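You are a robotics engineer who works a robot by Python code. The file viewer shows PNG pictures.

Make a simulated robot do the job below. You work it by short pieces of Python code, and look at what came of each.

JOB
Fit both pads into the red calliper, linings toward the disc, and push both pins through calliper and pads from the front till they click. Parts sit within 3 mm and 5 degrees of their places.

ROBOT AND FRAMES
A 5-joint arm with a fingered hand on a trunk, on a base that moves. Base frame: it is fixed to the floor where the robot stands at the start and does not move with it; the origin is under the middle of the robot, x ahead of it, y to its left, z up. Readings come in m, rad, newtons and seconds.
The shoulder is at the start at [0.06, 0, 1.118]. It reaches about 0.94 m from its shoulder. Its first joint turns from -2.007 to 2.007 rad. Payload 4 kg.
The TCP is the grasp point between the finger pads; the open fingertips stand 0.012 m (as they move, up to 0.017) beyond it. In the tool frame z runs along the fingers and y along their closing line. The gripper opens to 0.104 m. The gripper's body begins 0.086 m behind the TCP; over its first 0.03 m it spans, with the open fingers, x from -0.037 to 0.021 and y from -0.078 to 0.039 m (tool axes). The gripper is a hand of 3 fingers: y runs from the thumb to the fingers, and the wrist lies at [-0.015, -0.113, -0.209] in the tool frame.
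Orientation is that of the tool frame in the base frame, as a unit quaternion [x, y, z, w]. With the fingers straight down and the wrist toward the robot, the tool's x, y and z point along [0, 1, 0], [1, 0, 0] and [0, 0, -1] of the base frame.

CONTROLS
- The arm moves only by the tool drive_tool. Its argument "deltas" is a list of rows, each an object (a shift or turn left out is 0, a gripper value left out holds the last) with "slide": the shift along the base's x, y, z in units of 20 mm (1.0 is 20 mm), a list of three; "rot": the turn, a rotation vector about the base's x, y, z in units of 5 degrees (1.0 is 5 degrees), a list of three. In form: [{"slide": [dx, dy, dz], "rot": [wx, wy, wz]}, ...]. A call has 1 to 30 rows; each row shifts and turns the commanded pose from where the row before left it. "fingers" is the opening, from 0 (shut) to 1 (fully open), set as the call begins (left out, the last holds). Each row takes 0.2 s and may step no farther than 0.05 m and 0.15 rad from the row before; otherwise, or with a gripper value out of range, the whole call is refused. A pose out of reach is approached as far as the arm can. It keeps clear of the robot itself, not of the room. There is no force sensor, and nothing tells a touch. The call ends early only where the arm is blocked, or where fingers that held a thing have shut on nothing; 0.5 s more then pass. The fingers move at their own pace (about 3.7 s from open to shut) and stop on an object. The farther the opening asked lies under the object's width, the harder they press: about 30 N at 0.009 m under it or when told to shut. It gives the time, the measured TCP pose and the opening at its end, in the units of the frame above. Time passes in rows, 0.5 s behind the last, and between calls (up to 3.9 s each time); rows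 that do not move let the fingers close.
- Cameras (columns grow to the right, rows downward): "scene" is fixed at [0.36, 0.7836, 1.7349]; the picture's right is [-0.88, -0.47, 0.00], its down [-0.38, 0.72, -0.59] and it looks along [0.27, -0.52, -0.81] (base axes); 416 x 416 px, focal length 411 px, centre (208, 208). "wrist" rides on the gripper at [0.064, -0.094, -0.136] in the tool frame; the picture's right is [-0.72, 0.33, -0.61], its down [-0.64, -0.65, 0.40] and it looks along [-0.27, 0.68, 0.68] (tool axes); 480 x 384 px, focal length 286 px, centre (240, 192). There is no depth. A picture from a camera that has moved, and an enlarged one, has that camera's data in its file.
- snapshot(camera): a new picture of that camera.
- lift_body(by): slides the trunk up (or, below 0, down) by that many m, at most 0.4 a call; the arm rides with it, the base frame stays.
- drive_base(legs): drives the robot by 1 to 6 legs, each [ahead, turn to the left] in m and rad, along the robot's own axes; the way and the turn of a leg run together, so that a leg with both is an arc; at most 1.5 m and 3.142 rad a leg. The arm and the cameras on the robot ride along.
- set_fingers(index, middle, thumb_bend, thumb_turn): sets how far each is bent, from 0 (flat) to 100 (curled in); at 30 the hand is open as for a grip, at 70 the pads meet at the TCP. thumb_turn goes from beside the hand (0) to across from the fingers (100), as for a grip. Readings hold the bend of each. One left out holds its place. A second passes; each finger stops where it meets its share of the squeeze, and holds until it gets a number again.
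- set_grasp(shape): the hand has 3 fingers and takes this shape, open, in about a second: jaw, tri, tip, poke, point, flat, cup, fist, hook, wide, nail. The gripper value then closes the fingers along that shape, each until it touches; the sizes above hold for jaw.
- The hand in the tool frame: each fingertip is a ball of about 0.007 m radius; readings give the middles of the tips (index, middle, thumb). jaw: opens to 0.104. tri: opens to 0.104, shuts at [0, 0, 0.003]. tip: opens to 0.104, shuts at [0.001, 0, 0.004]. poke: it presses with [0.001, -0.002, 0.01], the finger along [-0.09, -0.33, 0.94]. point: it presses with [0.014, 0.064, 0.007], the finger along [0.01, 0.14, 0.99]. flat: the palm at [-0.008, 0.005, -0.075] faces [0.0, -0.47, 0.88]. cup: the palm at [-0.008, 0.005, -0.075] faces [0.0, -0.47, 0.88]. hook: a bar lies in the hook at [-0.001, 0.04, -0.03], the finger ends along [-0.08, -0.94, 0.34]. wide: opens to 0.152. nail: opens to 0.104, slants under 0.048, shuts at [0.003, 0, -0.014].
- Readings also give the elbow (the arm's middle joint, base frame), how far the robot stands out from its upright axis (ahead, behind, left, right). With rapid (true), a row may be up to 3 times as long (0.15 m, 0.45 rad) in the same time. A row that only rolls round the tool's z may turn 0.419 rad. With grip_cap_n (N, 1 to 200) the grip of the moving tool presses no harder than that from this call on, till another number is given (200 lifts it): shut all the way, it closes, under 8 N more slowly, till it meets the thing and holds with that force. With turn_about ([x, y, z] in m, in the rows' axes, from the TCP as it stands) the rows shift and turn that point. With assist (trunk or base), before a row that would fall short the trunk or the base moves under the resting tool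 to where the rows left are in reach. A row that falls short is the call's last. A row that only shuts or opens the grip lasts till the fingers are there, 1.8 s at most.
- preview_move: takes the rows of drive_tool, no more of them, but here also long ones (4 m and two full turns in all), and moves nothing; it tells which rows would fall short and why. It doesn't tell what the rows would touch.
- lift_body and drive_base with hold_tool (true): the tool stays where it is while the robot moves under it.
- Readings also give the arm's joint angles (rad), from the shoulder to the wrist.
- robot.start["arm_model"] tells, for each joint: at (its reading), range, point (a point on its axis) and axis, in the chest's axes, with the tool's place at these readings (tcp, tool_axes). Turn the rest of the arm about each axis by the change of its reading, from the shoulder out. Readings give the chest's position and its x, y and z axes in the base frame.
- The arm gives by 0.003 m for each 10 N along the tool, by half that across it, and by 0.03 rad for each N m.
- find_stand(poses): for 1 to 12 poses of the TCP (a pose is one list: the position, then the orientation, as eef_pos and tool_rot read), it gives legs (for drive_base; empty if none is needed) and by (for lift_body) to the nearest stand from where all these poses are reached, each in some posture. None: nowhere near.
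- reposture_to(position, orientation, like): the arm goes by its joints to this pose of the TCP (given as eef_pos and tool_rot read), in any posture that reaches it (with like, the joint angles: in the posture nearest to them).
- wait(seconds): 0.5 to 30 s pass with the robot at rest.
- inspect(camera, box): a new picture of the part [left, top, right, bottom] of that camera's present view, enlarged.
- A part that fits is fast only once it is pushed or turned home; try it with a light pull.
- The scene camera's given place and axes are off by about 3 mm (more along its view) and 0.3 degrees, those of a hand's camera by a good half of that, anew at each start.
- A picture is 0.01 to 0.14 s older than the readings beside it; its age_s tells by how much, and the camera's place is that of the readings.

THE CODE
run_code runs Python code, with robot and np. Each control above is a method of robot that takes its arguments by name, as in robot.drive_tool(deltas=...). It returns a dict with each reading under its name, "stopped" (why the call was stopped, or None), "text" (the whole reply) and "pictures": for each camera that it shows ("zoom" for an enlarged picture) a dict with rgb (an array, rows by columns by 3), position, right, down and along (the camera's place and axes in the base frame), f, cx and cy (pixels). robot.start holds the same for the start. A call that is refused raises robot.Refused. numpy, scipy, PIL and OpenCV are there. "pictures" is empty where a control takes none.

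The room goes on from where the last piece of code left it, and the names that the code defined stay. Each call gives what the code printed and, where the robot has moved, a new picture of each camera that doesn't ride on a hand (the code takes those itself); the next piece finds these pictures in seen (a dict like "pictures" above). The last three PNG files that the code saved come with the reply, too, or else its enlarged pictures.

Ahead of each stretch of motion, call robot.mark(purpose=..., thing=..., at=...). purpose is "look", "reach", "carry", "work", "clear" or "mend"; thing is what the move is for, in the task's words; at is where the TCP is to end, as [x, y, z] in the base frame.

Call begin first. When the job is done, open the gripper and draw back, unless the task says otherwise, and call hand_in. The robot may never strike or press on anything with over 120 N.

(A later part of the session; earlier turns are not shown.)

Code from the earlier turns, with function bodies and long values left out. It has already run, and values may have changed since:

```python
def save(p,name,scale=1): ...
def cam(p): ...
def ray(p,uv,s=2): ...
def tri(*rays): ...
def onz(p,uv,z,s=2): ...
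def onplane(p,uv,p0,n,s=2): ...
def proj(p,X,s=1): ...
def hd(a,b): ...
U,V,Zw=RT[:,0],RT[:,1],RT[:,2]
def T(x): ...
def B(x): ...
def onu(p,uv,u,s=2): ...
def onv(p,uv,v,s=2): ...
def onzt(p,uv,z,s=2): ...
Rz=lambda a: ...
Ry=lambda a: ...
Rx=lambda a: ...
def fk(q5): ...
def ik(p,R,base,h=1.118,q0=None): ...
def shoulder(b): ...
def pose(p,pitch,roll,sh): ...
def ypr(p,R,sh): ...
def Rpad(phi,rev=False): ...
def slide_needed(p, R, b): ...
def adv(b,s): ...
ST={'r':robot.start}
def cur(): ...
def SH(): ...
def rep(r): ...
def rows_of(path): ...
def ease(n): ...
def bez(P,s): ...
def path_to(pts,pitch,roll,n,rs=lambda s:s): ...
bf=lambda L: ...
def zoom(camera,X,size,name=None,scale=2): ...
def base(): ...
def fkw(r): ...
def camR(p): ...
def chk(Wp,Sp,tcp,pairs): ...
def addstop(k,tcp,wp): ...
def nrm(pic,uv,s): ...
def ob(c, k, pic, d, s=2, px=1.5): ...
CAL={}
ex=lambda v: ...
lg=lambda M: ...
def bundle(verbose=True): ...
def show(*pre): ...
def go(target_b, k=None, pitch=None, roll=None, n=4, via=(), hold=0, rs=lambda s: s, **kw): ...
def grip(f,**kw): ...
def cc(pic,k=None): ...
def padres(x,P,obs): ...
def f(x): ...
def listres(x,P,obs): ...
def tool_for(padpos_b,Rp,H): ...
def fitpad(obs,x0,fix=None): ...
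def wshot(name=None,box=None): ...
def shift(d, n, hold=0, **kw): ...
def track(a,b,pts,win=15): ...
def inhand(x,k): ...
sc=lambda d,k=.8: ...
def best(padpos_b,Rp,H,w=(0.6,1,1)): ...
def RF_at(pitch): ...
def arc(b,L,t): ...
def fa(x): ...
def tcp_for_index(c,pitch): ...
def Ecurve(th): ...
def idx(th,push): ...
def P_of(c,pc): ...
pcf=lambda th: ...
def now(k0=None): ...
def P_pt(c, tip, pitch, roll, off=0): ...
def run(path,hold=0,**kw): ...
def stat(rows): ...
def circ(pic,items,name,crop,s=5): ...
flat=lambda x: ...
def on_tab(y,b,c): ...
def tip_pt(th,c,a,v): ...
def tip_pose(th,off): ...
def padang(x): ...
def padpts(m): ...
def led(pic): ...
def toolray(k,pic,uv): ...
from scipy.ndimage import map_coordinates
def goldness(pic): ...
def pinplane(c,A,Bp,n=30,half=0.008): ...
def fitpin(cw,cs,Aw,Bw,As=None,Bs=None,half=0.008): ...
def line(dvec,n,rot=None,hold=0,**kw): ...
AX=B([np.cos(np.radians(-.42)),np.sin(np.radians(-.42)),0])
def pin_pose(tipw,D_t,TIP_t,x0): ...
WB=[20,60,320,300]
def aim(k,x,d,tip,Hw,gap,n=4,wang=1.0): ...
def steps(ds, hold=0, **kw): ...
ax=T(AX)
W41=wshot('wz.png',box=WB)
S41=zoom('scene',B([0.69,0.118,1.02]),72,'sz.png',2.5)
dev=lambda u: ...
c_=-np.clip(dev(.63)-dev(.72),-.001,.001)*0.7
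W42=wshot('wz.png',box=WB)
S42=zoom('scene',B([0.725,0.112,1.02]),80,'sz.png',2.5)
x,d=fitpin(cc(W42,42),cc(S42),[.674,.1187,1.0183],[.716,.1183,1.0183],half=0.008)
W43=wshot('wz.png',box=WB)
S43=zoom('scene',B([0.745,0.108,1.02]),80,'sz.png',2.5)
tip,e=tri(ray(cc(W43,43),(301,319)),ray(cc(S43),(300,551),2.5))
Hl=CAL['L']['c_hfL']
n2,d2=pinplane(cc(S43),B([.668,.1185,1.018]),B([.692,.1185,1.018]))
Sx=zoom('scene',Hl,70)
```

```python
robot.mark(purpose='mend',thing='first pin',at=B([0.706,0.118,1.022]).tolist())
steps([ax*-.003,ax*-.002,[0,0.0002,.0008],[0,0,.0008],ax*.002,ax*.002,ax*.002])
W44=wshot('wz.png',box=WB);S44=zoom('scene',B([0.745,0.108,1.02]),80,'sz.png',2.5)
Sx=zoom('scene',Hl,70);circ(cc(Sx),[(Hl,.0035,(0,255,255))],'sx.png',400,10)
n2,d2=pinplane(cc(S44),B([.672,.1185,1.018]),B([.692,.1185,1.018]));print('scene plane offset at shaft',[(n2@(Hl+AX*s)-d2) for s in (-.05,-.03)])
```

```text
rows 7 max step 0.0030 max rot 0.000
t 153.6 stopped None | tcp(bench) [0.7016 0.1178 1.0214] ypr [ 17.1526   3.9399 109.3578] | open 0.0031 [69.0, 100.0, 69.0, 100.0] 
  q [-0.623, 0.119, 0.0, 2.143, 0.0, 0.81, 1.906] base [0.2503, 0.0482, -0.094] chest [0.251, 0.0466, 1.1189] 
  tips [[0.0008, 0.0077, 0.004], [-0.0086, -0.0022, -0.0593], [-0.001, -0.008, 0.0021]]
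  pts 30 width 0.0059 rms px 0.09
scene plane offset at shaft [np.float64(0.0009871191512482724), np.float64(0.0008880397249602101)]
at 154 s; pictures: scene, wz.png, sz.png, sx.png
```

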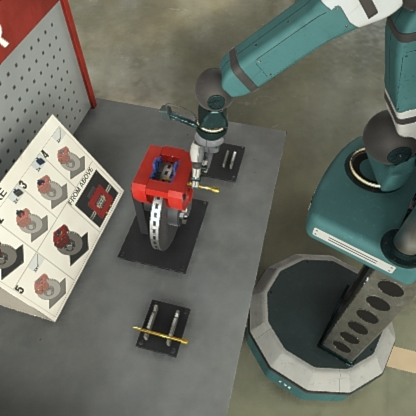

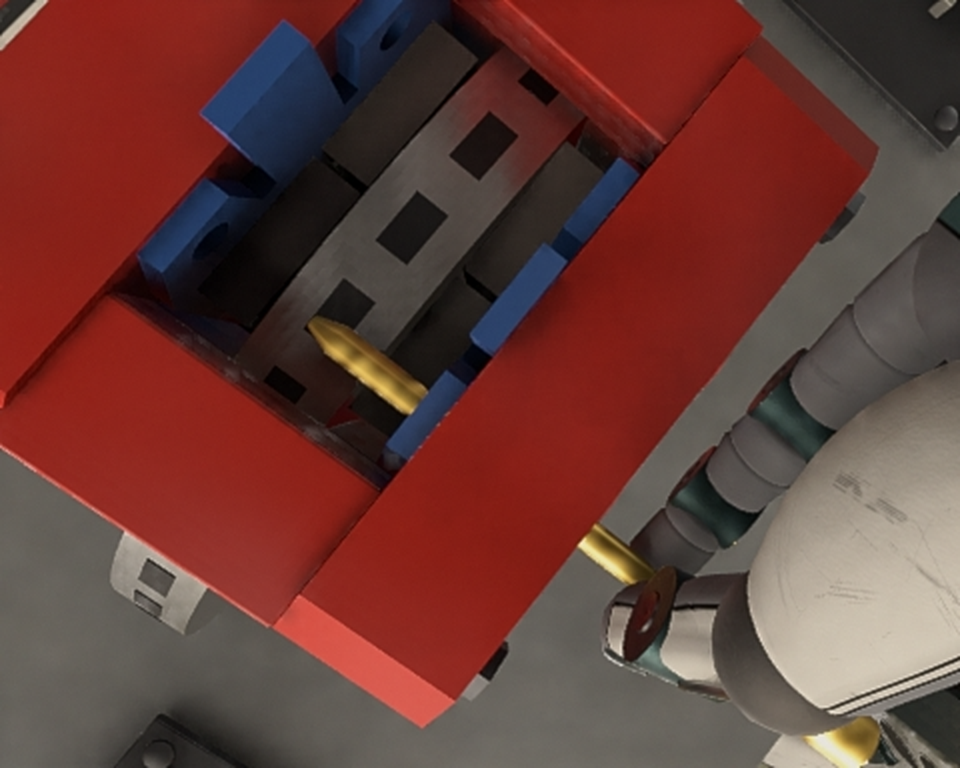

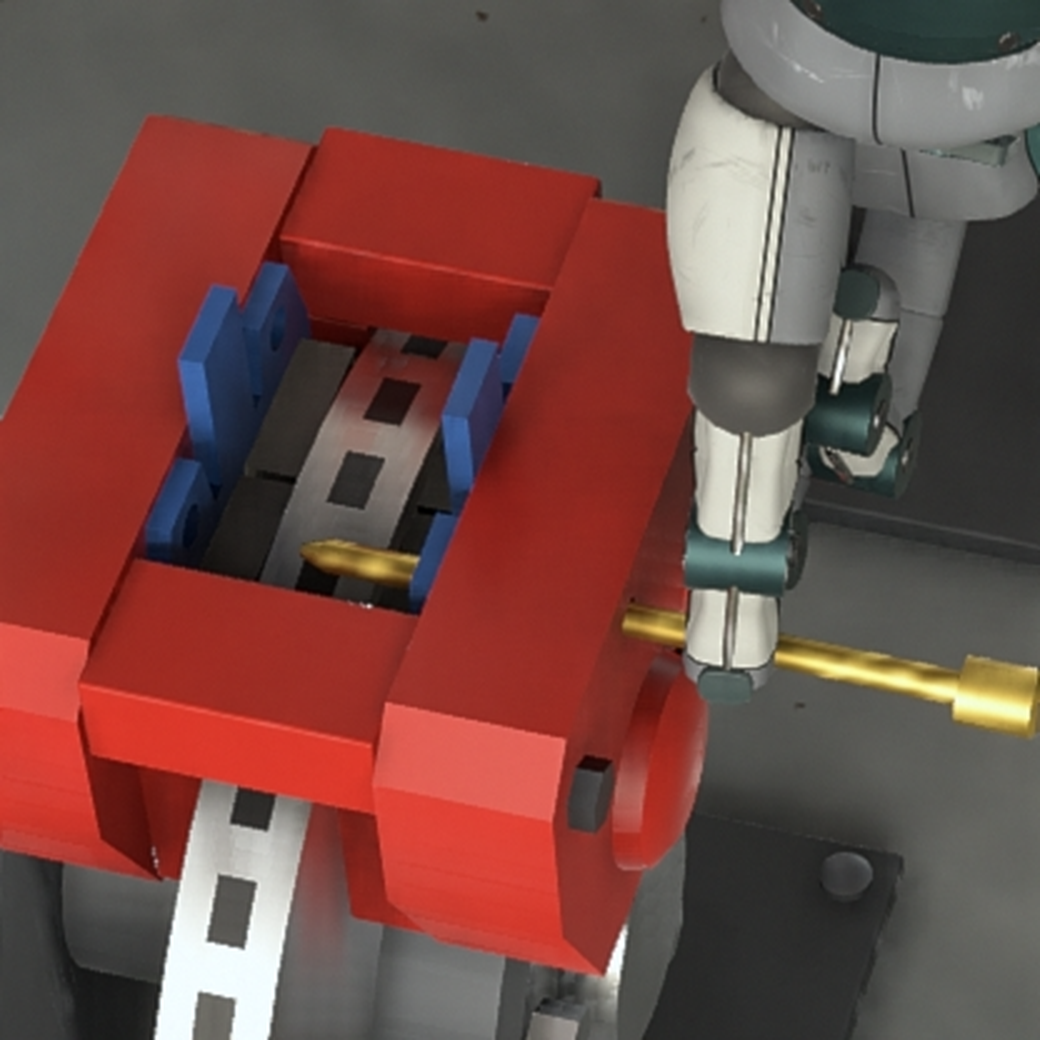

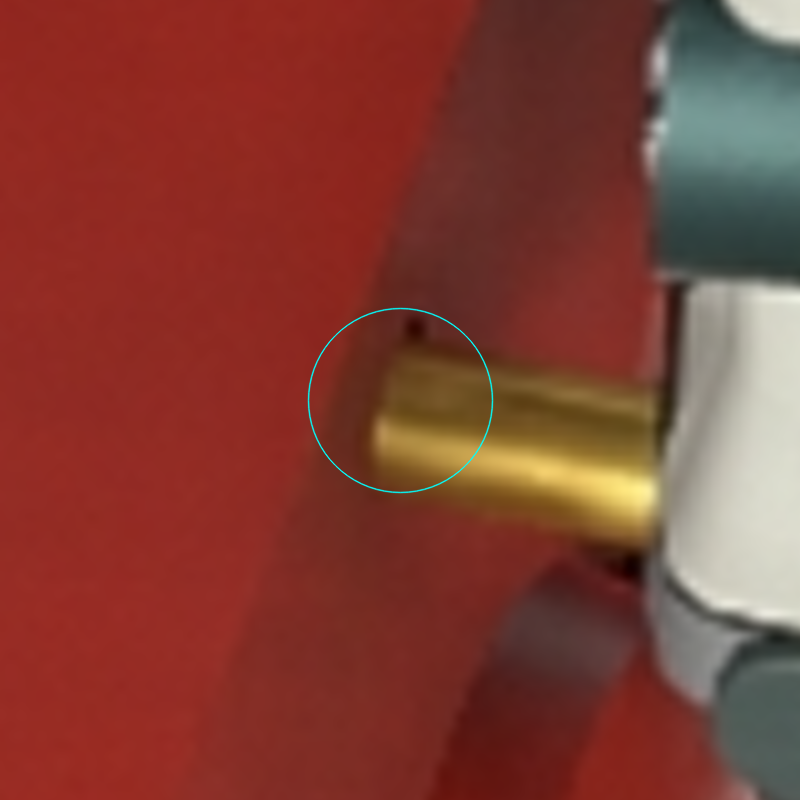

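```python
def goldness(pic):
    a=np.asarray(pic['rgb']).astype(float);r,g,b=a[...,0],a[...,1],a[...,2]
    return np.clip((g-b)/(g+b+8),0,0.33)*1.5
Wx=zoom('wrist',Hl+AX*0.02,110,'wz.png')
addstop(44,W44['tcp'],W44);ob('w',44,W44,{'c_ffL':(456,699),'c_fbL':(301,592),'c_vent0':(412.5,228),'c_ventR':(484,145.5)},px=1.5);bundle()
Hl=CAL['L']['c_hfL']
for k,Wk,segs in [(42,W42,[(.676,.715)]),(43,W43,[(.712,.719),(.760,.772)]),(44,W44,[(.7135,.719),(.760,.772)]),(44,Wx,[(.7135,.719),(.760,.772)])]:
    for a,b_ in segs:
        n1,d1=pinplane(cc(Wk,k),B([a,.1183,1.018]),B([b_,.1183,1.018]),n=12,half=.007);X=Hl+AX*((a+b_)/2-Hl@U)
        print(k,a,'pin left of bore by %.4f'%(-(n1@X-d1)/(n1@V)),T(n1),T(CAL['P'][k][0]))
for Sk in (S43,S44):
    for a,b_ in [(.712,.718),(.764,.773)]:
        n1,d1=pinplane(cc(Sk),B([a,.1183,1.018]),B([b_,.1183,1.018]),n=12,half=.006);X=Hl+AX*((a+b_)/2-Hl@U);print(a,'along up-right %.4f'%(-(n1@X-d1)*np.sign(n1[2])))
```

```text
cost 125.54591945941829 scene [ 0.0005 -0.0041 -0.0022] [ 0.0025 -0.075  -0.2069] mount [-0.0039 -0.0011  0.0019] [ 0.1479  0.0424 -0.0396]
  pts 8 width 0.0044 rms px 0.19
42 0.676 pin left of bore by -0.0000 [-0.007  -0.9978 -0.0665] [0.6588 0.1182 1.0207]
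  pts 9 width 0.0046 rms px 0.08
43 0.712 pin left of bore by -0.0005 [-0.0361  0.9968  0.0716] [0.7009 0.117  1.0206]
  pts 12 width 0.0073 rms px 0.31
43 0.76 pin left of bore by 0.0004 [-0.0228  0.9976  0.0657] [0.7009 0.117  1.0206]
  pts 7 width 0.0046 rms px 0.21
44 0.7135 pin left of bore by 0.0002 [-0.0591 -0.9969 -0.0519] [0.7022 0.1178 1.0212]
  pts 12 width 0.0072 rms px 0.25
44 0.76 pin left of bore by 0.0007 [ 0.0027 -0.9979 -0.0645] [0.7022 0.1178 1.0212]
  pts 12 width 0.0059 rms px 0.13
44 0.7135 pin left of bore by 0.0008 [0.0078 0.9978 0.0662] [0.7022 0.1178 1.0212]
  pts 12 width 0.0061 rms px 0.34
44 0.76 pin left of bore by 0.0005 [-0.0158 -0.9977 -0.0653] [0.7022 0.1178 1.0212]
  pts 12 width 0.0063 rms px 0.10
0.712 along up-right -0.0006
  pts 12 width 0.0060 rms px 0.14
0.764 along up-right -0.0002
  pts 12 width 0.0063 rms px 0.17
0.712 along up-right -0.0007
  pts 12 width 0.0060 rms px 0.20
0.764 along up-right -0.0003
at 154 s; pictures: wz.png
```

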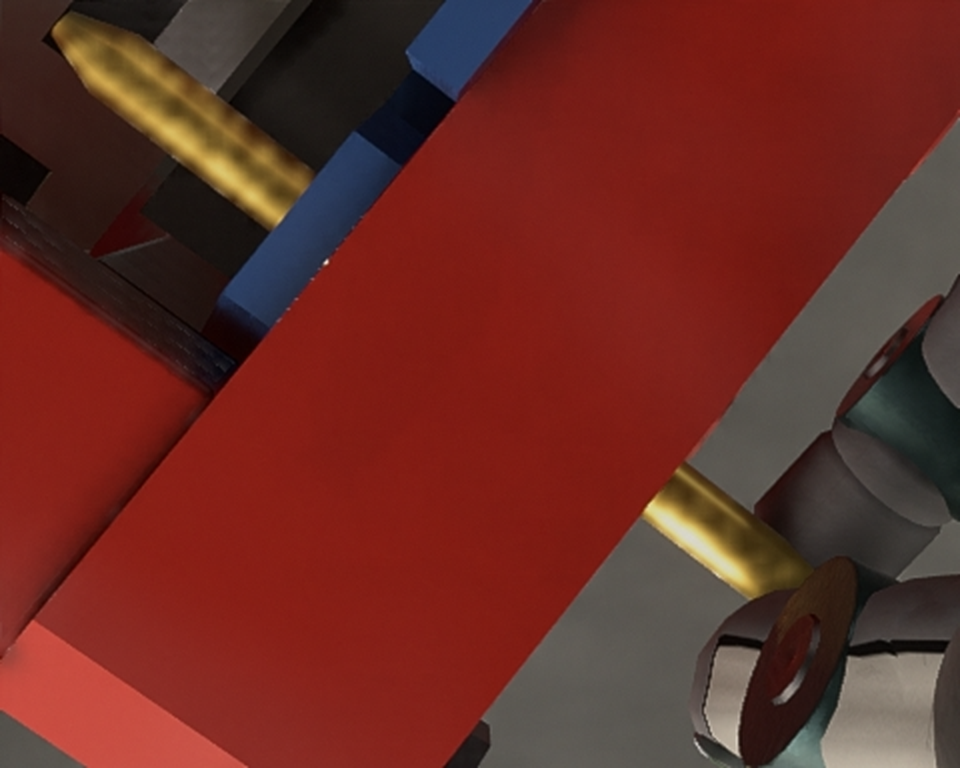

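```python
steps([ax*-.003,ax*-.002+[0,-.0004,0],ax*-.0015+[0,-.0006,-.0005],[0,-.0005,-.0005]])
def centring(k,Hw,marks,segs):
    Wk=wshot(box=WB);Wx=zoom('wrist',Hw+AX*0.02,110,'wz.png');Sk=zoom('scene',Hw+AX*0.01,70)
    return Wk,Wx,Sk
W45,Wx,S45=centring(45,Hl,None,None)
MK={'c_ffL':(456,699),'c_fbL':(301,592),'c_vent0':(412.5,228),'c_ventR':(484,145.5)}
mk=track(W44,W45,MK,win=41);print(mk)
addstop(45,W45['tcp'],W45);ob('w',45,W45,mk,px=1.5);bundle();Hl=CAL['L']['c_hfL'];print(T(CAL['P'][45][0]))
def offs(k,Wx,Sk,Hw,segs):
    h=T(Hw)
    for a,b_ in segs:
        n1,d1=pinplane(cc(Wx,k),B([a,h[1],h[2]]),B([b_,h[1],h[2]]),n=12,half=.007);n2,d2=pinplane(cc(Sk),B([a,h[1],h[2]]),B([b_,h[1],h[2]]),n=12,half=.006)
        u=(a+b_)/2;X=np.linalg.solve(np.array([n1,n2,U]),[d1,d2,u]);print('u',u,'pin from bore (left, up)',T(X-Hw-AX*(u-Hw@U))[1:])
offs(45,Wx,S45,Hl,[(.713,.718),(.763,.771)])
circ(cc(S45),[(Hl,.0035,(0,255,255))],'sx.png',400,10)
```

```text
rows 4 max step 0.0030 max rot 0.000
t 154.6 stopped None | tcp(bench) [0.699  0.1165 1.0209] ypr [ 16.8792   4.2775 109.0504] | open 0.0031 [70.0, 100.0, 69.0, 100.0] 
  q [-0.623, 0.106, 0.0, 2.161, 0.0, 0.801, 1.906] base [0.2505, 0.0481, -0.096] chest [0.2516, 0.0478, 1.119] 
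  tips [[0.0006, 0.0068, 0.0031], [-0.0086, -0.0022, -0.0593], [0.0005, -0.0083, 0.0031]]
{'c_ffL': (439.0, 698.4), 'c_fbL': (281.5, 591.0), 'c_vent0': (396.0, 224.6), 'c_ventR': (467.9, 142.0)}
cost 128.1528990207263 scene [ 0.0005 -0.0041 -0.0022] [ 0.0027 -0.0757 -0.2075] mount [-0.0039 -0.0011  0.0019] [ 0.1473  0.0464 -0.0402]
[0.6996 0.1163 1.0207]
  pts 12 width 0.0059 rms px 0.20
  pts 12 width 0.0066 rms px 0.08
u 0.7155 pin from bore (left, up) [-0.0001 -0.0002]
  pts 12 width 0.0061 rms px 0.49
  pts 9 width 0.0059 rms px 0.13
u 0.767 pin from bore (left, up) [0.0003 0.0002]
at 155 s; pictures: scene, wz.png, sx.png
```

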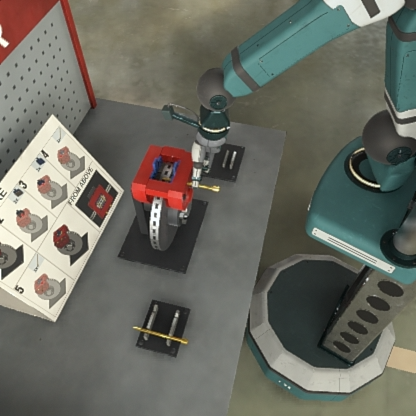

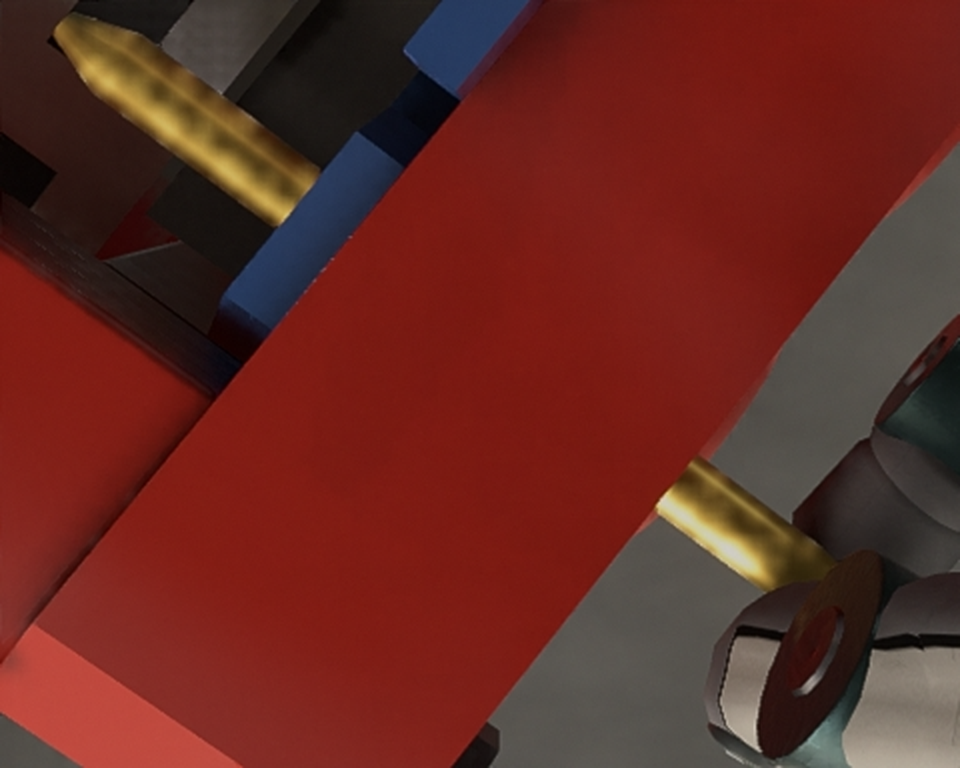

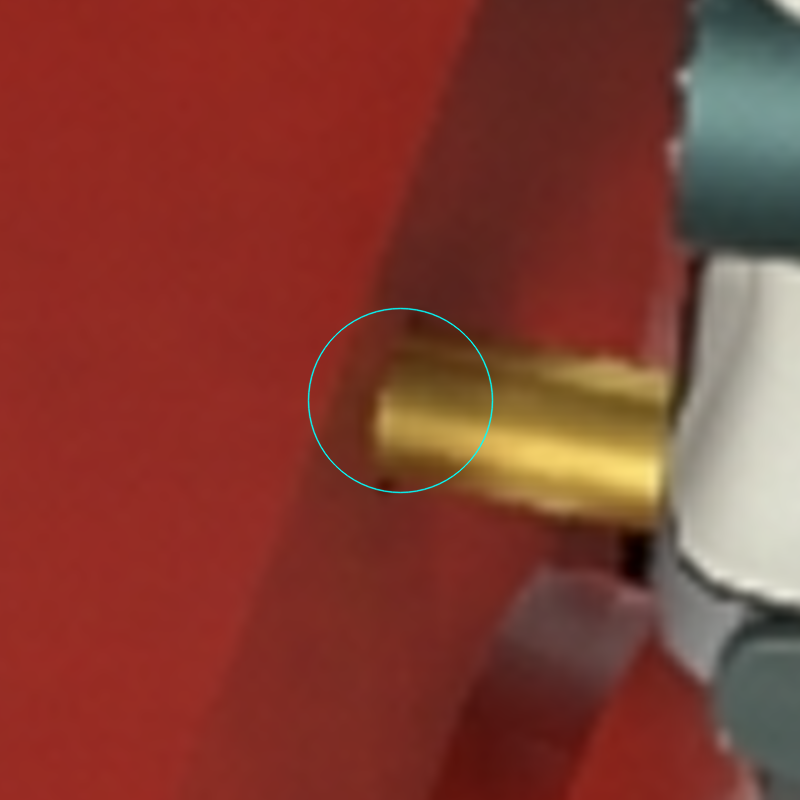

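```python
robot.mark(purpose='work',thing='first pin',at=B([0.7066,0.116,1.021]).tolist())
steps([ax*.002,ax*.003,ax*.002])
W46,Wx,S46=centring(46,Hl,None,None);save(S46,'sz.png',2.5);save(W46,'w.png',2)
```

```text
rows 3 max step 0.0030 max rot 0.000
t 155.7 stopped None | tcp(bench) [0.7026 0.1165 1.0202] ypr [ 16.677    3.874  108.7402] | open 0.0031 [69.0, 100.0, 69.0, 100.0] 
  q [-0.62, 0.12, 0.0, 2.142, 0.0, 0.812, 1.901] base [0.2503, 0.0482, -0.094] chest [0.251, 0.0482, 1.1176] 
  tips [[0.0006, 0.0068, 0.0031], [-0.0086, -0.0022, -0.0593], [0.0002, -0.0081, 0.0028]]
at 156 s; pictures: scene, wz.png, sz.png, w.png
```

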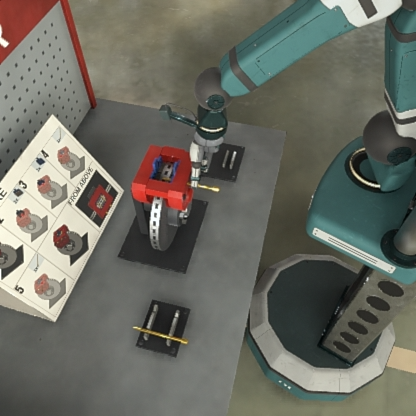

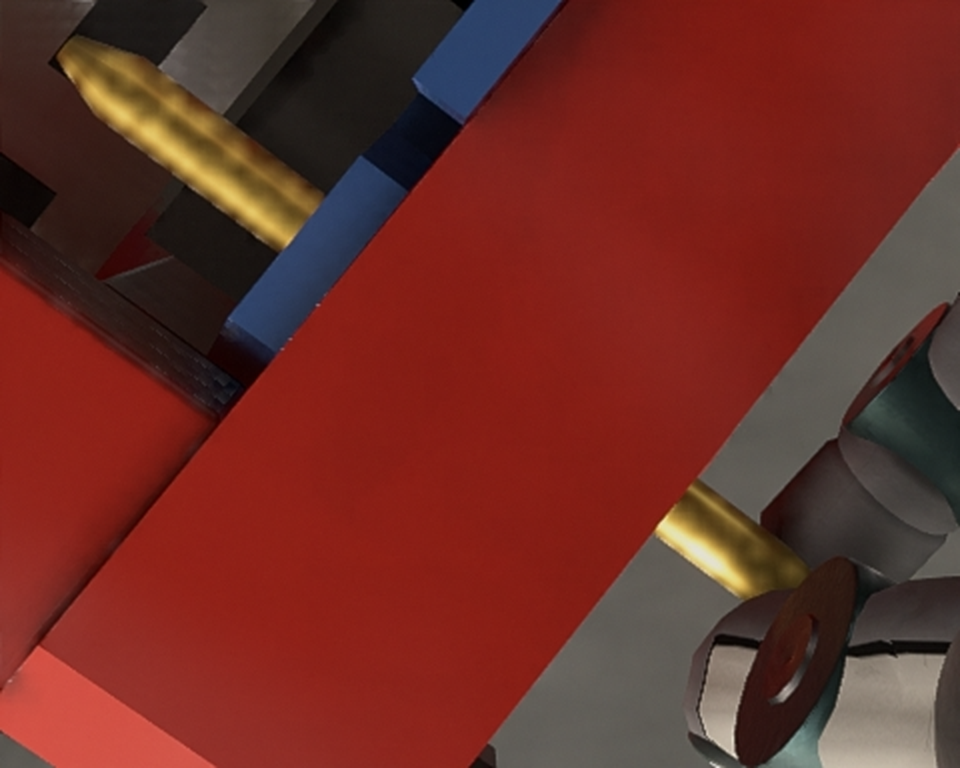

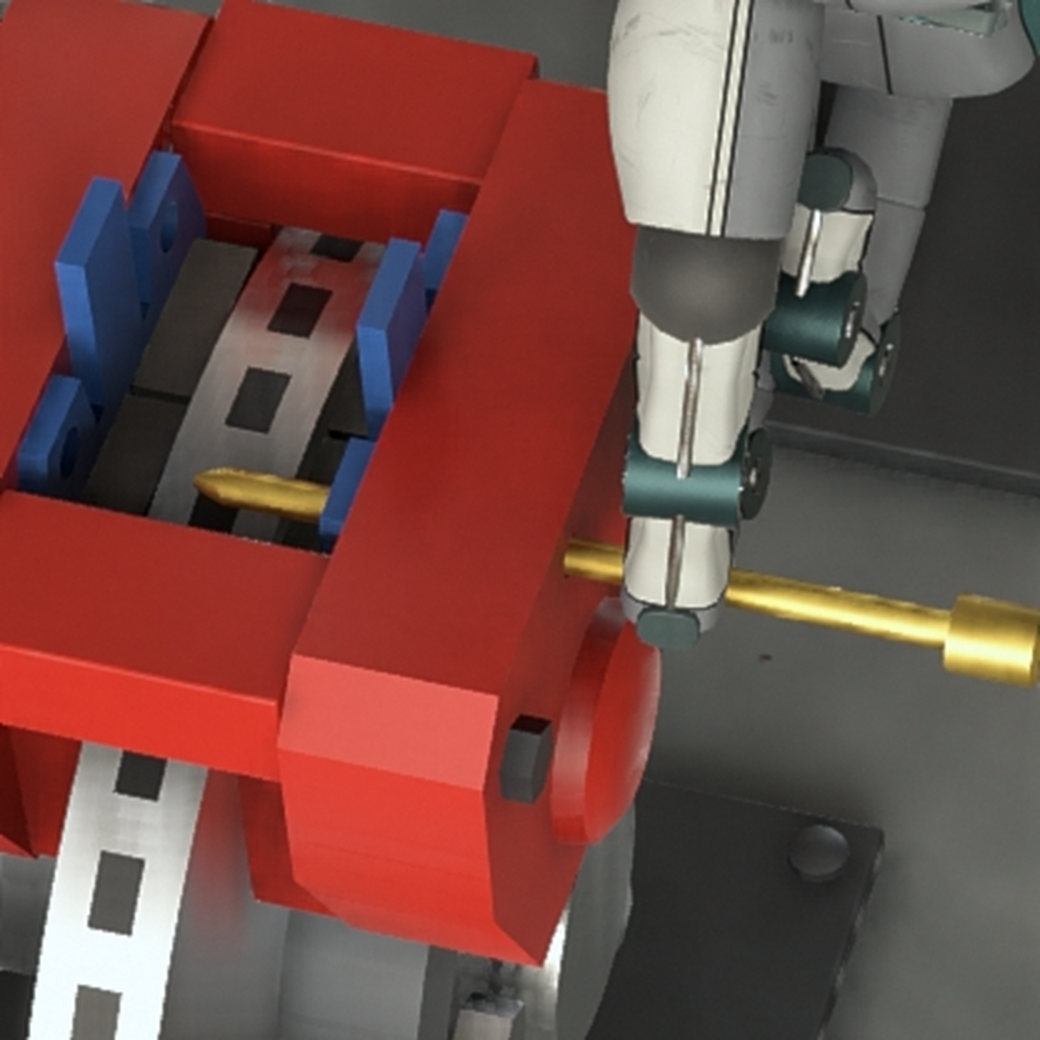

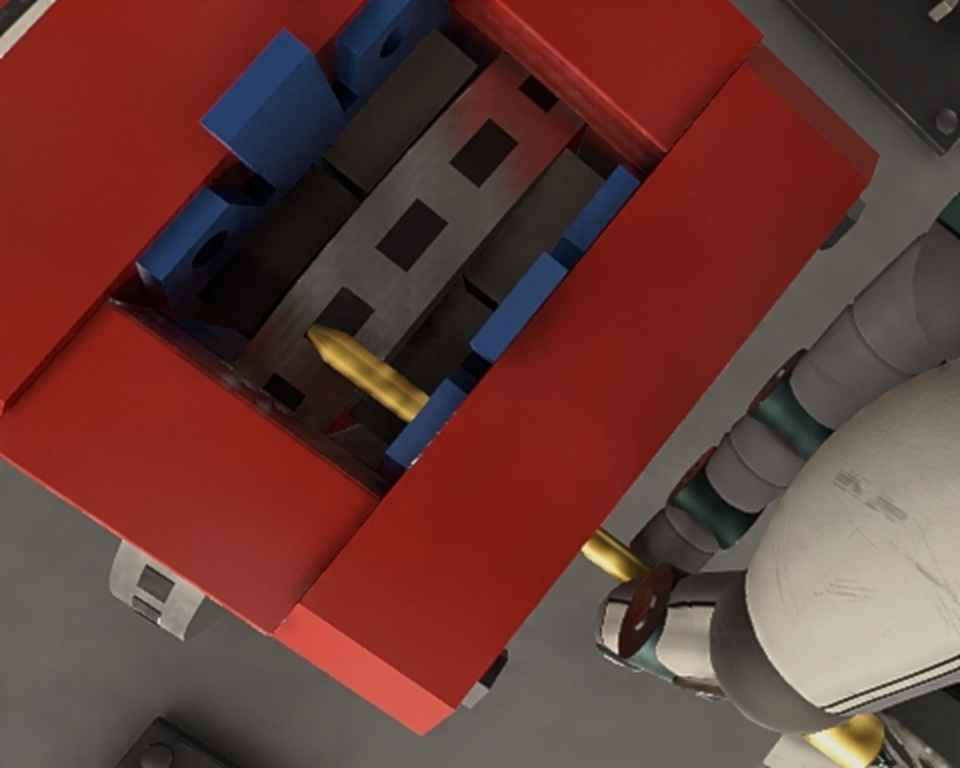

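```python
robot.mark(purpose='reach',thing='first pin',at=B([0.635,0.117,1.021]).tolist())
steps([ax*-.002,ax*-.002,[0,0,0],[0,0,0],[0,0,0]]+[ax*-k*0.0685 for k in np.diff(ease(6))],fingers=0.22,grip_cap_n=20)
grip(0)
W47=wshot('wz.png',box=[100,150,320,326]);S47=zoom('scene',B([0.68,0.118,1.02]),72,'sz.png',2.5);W47f=wshot('w.png',box=WB)
```

```text
rows 11 max step 0.0147 max rot 0.001
t 158.2 stopped None | tcp(bench) [0.6342 0.1161 1.0219] ypr [ 20.4028   4.2927 112.68  ] | open 0.0236 [60.0, 93.0, 61.0, 100.0] 
  q [-0.682, -0.063, 0.0, 2.354, 0.0, 0.777, 1.965] base [0.2504, 0.0481, -0.096] chest [0.2521, 0.0471, 1.1171] 
  tips [[0.0003, 0.0191, 0.0035], [-0.0088, -0.004, -0.047], [0.0005, -0.0196, 0.0026]]
t 159.7 stopped None | tcp(bench) [0.6342 0.1162 1.0216] ypr [ 20.3844   4.1969 112.6274] | open 0.0 [70.0, 95.0, 70.0, 100.0] 
  q [-0.682, -0.063, 0.0, 2.354, 0.0, 0.778, 1.965] base [0.2504, 0.0481, -0.096] chest [0.2521, 0.0471, 1.1171] 
  tips [[0.0066, 0.0027, 0.0039], [-0.0087, -0.0035, -0.0503], [0.0005, -0.0055, 0.003]]
at 160 s; pictures: scene, wz.png, sz.png, w.png
```

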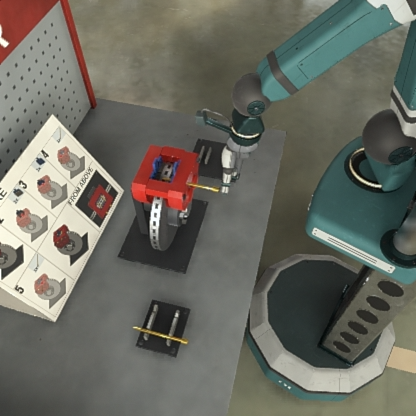

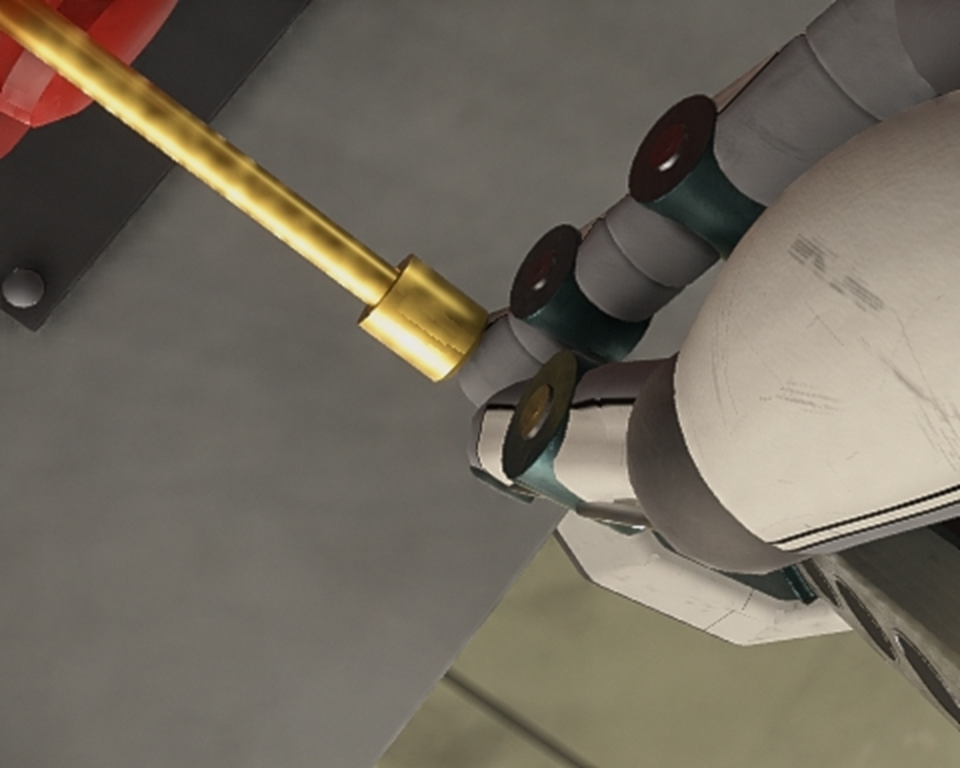

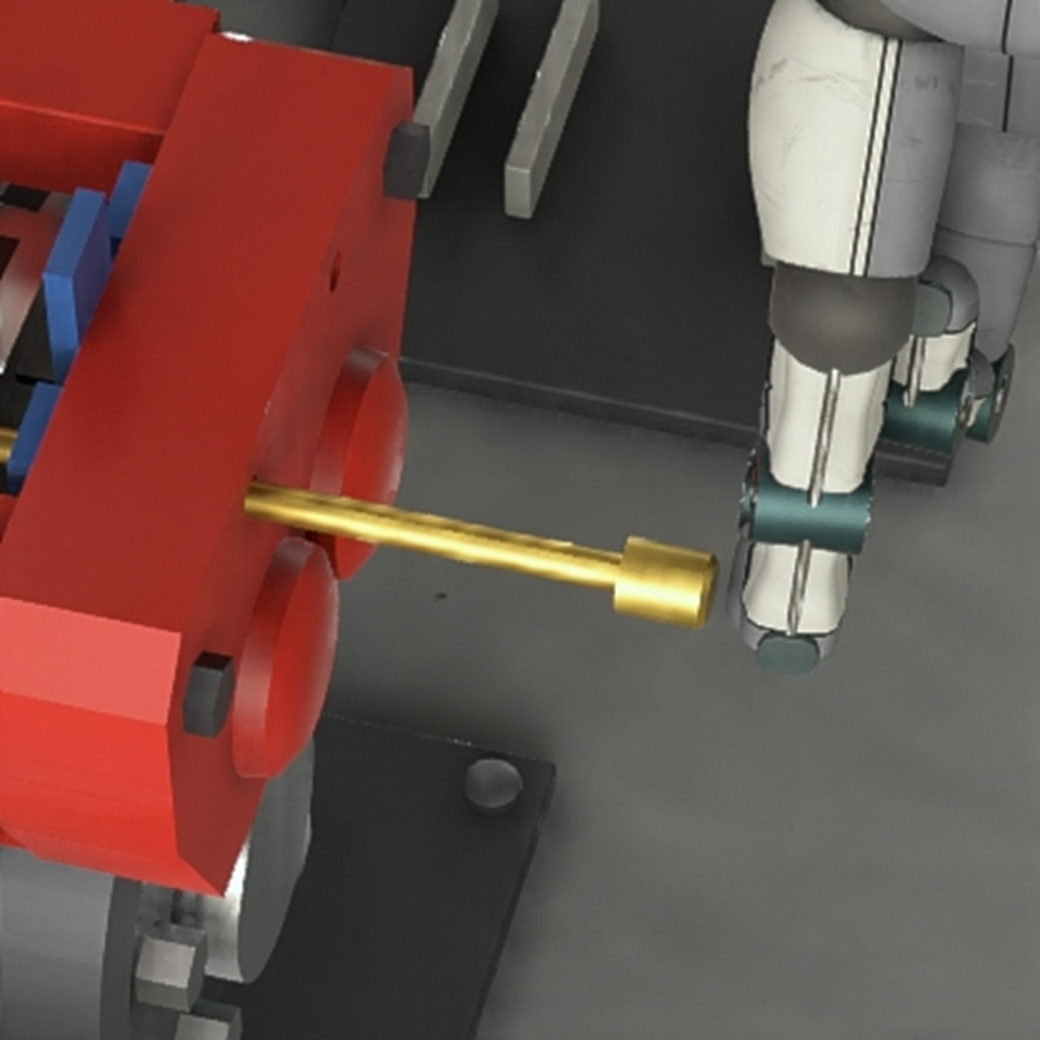

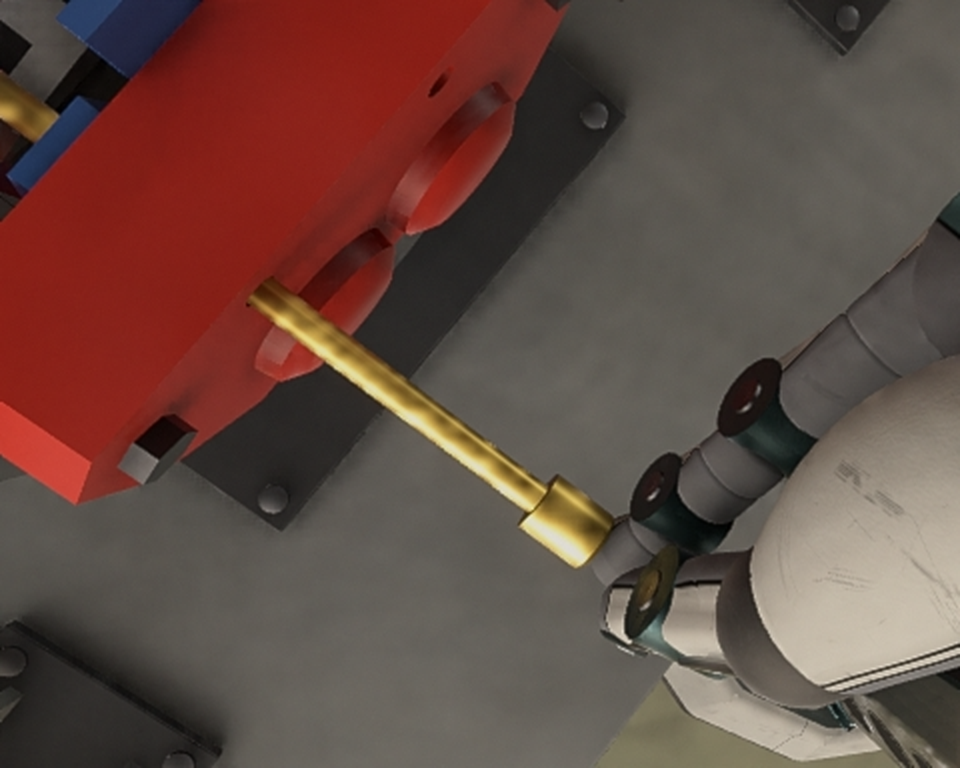

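```python
addstop(47,W47f['tcp'],W47f);ob('w',47,W47f,{'c_plbR':(594,115),'c_hfR':(439,84),'c_ffL':(93,462)},px=1.5);bundle();Hl=CAL['L']['c_hfL']
x,d=fitpin(cc(W47f,47),cc(S47),[.666,.1175,1.018],[.70,.118,1.018],half=.008)
x_,d_=fitpin(cc(W47,47),cc(S47),[.666,.1175,1.018],[.70,.118,1.018],half=.008)
hd_,e=tri(ray(cc(W47,47),(425,318)),ray(cc(S47),(666,582),2.5));print('head mid',T(hd_),e)
p,R=CAL['P'][47];ic=p+R@np.array(ST['r']['fingertips'][0]);print('tcp',T(p),'index',T(ic),'bore at head',T(Hl-AX*.066),dev(.648),dev(.72))
print('index seen',T(tri(ray(cc(W47,47),(498,372)),ray(cc(S47),(773,603),2.5))[0]))
```

```text
cost 134.30648939537082 scene [ 0.0005 -0.004  -0.0022] [ 0.0004 -0.0757 -0.2086] mount [-0.004  -0.0011  0.0019] [ 0.1443  0.0601 -0.0421]
  pts 17 width 0.0061 rms px 0.17
  pts 30 width 0.0060 rms px 0.14
pin at [0.683  0.1182 1.0175] yaw 0.10 pitch up 0.93
  pts 18 width 0.0057 rms px 0.35
  pts 30 width 0.0060 rms px 0.14
pin at [0.683  0.1181 1.0174] yaw 0.17 pitch up 1.02
head mid [0.6548 0.1182 1.0174] [0. 0.]
tcp [0.6336 0.1166 1.021 ] index [0.6406 0.1166 1.0167] bore at head [0.655  0.1187 1.0184] [-0.     -0.0005 -0.0015] [-0.      0.0001 -0.0003]
index seen [0.6398 0.1175 1.0154]
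at 160 s; pictures: none, as the robot has not moved
```

```python
robot.mark(purpose='work',thing='first pin',at=B([0.70,0.118,1.023]).tolist())
steps([[0,.0014,.0014],ax*.002,ax*.003+[0,.0003,.0004],ax*.003+[0,.0003,.0004],ax*.002,ax*.002])
W48=wshot('w.png',box=[0,40,320,296]);S48=zoom('scene',B([0.715,0.115,1.02]),84,'sz.png',2.5)
```

```text
rows 6 max step 0.0030 max rot 0.000
t 161.1 stopped None | tcp(bench) [0.6416 0.1184 1.0229] ypr [ 20.0118   3.8414 112.0301] | open 0.0 [68.0, 97.0, 70.0, 100.0] 
  q [-0.679, -0.037, 0.0, 2.32, 0.0, 0.792, 1.962] base [0.2503, 0.0482, -0.094] chest [0.2509, 0.0482, 1.1181] 
  tips [[0.0022, 0.0052, 0.0038], [-0.0092, -0.004, -0.0528], [-0.0013, -0.006, 0.0024]]
at 161 s; pictures: scene, w.png, sz.png
```

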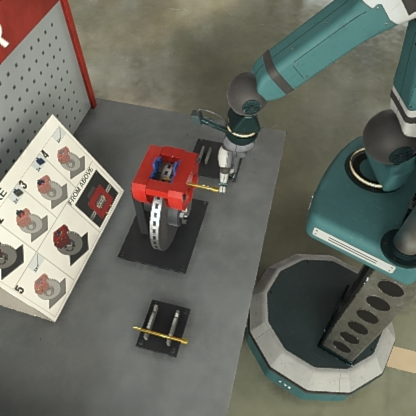

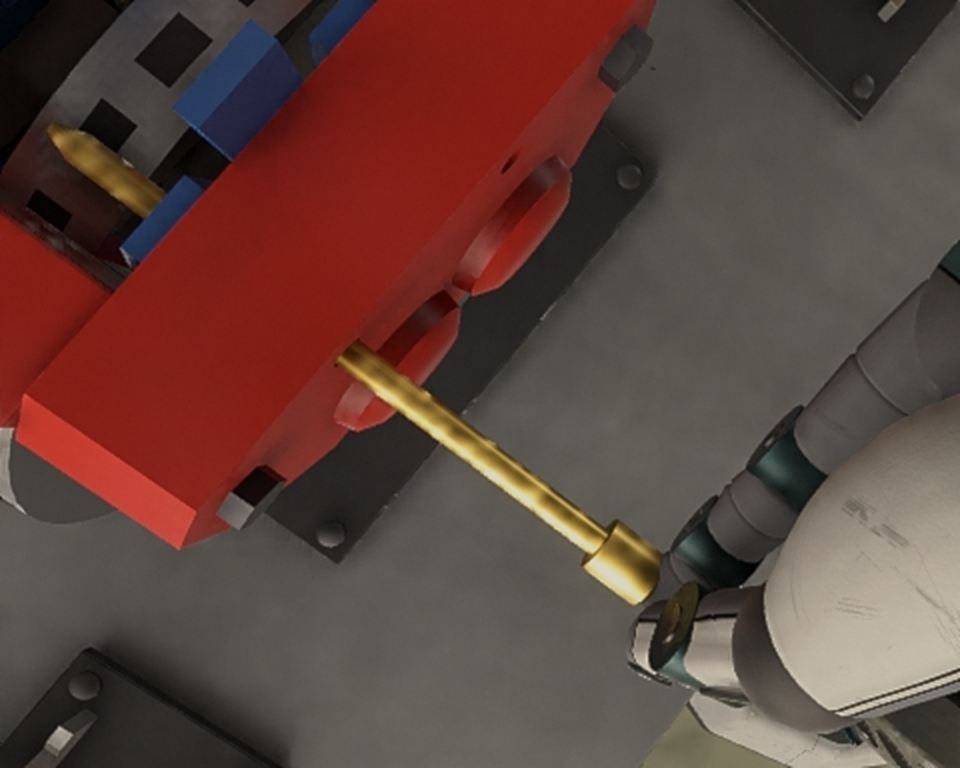

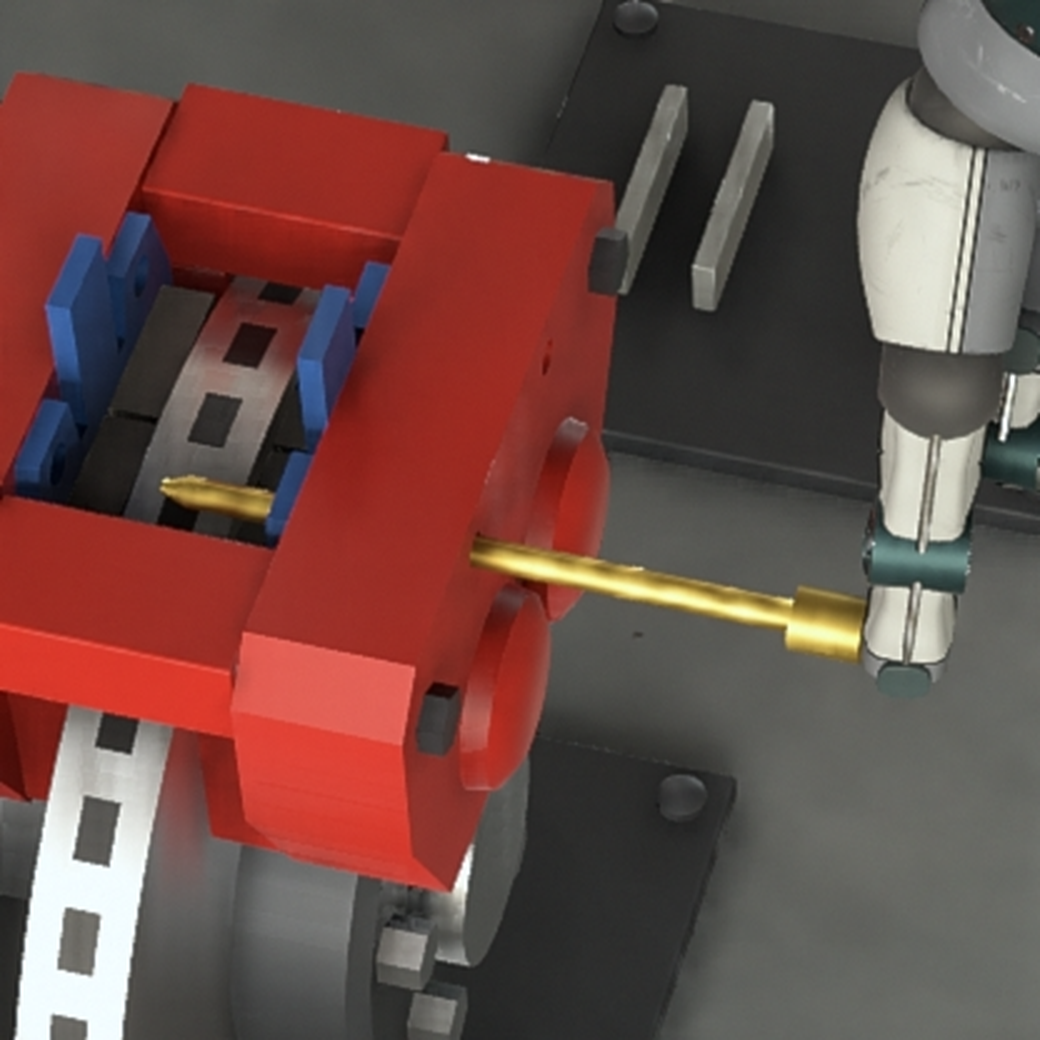

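```python
def depth(S,Hw):
    c=cc(S);g=goldness(c);ss=np.arange(-.125,.125,.0002);q=proj(c,Hw+ss[:,None]*AX)
    v=map_coordinates(g,[q[:,1]-.5,q[:,0]-.5],order=1,mode='constant')>0.33
    e=np.flatnonzero(np.diff(v.astype(int)));print('gold edges along the bore (mm from the face)',np.round(ss[e]*1000,1))
depth(S46,Hl);depth(S48,Hl)
steps([ax*.002,ax*.002,ax*.001])
W49=wshot('w.png',box=[0,40,320,296]);S49=zoom('scene',B([0.715,0.115,1.02]),84,'sz.png',2.5);depth(S49,Hl)
```

```text
gold edges along the bore (mm from the face) [-73.  -58.  -56.2 -24.6  -8.2   1.4  39.2  59.2]
gold edges along the bore (mm from the face) [-72.4   1.   39.2  59.6]
rows 3 max step 0.0020 max rot 0.000
t 162.0 stopped None | tcp(bench) [0.6472 0.1178 1.0227] ypr [ 19.6341   3.7893 111.7715] | open 0.0 [69.0, 96.0, 69.0, 100.0] 
  q [-0.674, -0.024, 0.0, 2.307, 0.0, 0.794, 1.957] base [0.2504, 0.0481, -0.096] chest [0.2513, 0.0483, 1.1181] 
  tips [[0.0035, 0.0026, 0.0033], [-0.0089, -0.0041, -0.0526], [-0.0008, -0.0081, 0.0025]]
gold edges along the bore (mm from the face) [-66.6   1.2  39.2  65.4]
at 163 s; pictures: scene, w.png, sz.png
```

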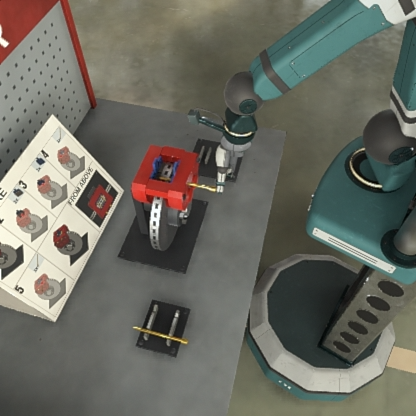

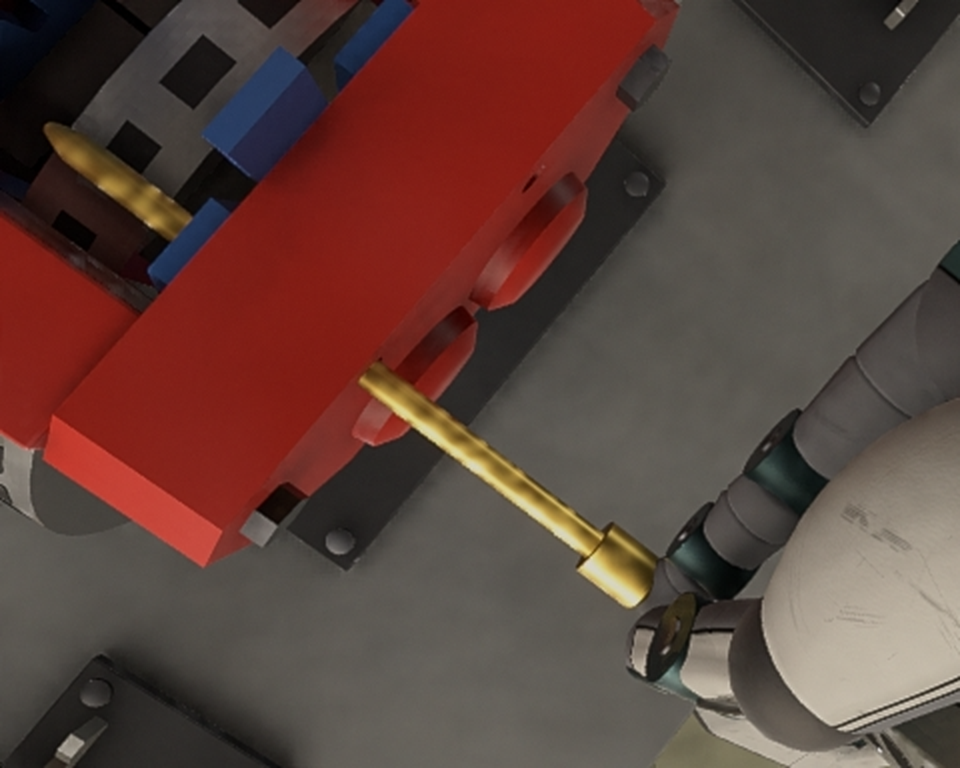

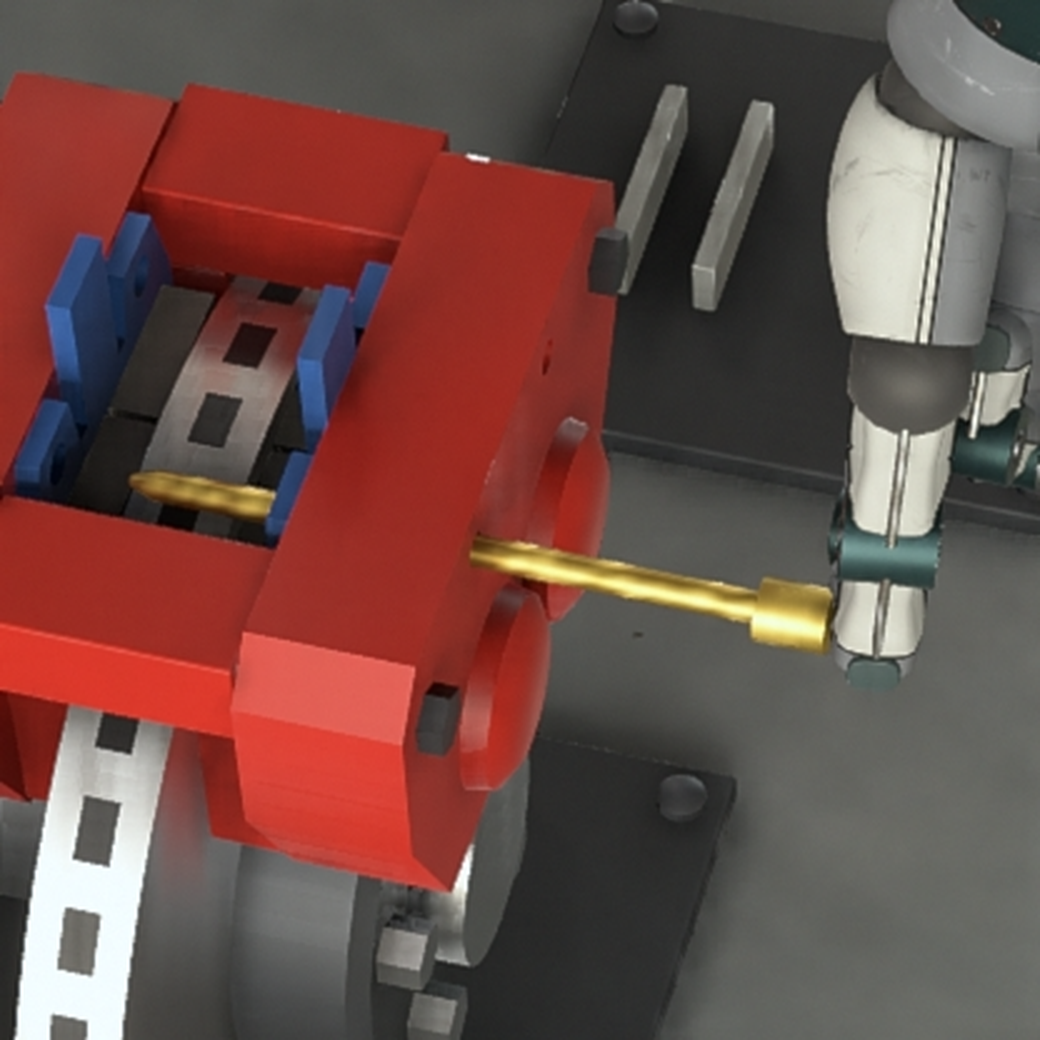

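```python
steps([ax*k*0.027 for k in np.diff(ease(8))])
W50=wshot('w.png',box=[0,40,320,296]);S50=zoom('scene',B([0.735,0.115,1.02]),84,'sz.png',2.5);depth(S50,Hl)
```

```text
rows 8 max step 0.0045 max rot 0.000
t 167.7 stopped None | tcp(bench) [0.6736 0.1167 1.0223] ypr [ 18.0996   3.8406 110.2681] | open 0.0 [69.0, 97.0, 67.0, 100.0] 
  q [-0.646, 0.045, 0.0, 2.227, 0.0, 0.803, 1.929] base [0.2504, 0.0481, -0.096] chest [0.2513, 0.0483, 1.1181] 
  tips [[0.0035, 0.0026, 0.0033], [-0.0087, -0.0037, -0.0531], [-0.0008, -0.0081, 0.0025]]
gold edges along the bore (mm from the face) [-38.8   1.6  39.2  80.2]
at 168 s; pictures: scene, w.png, sz.png
```

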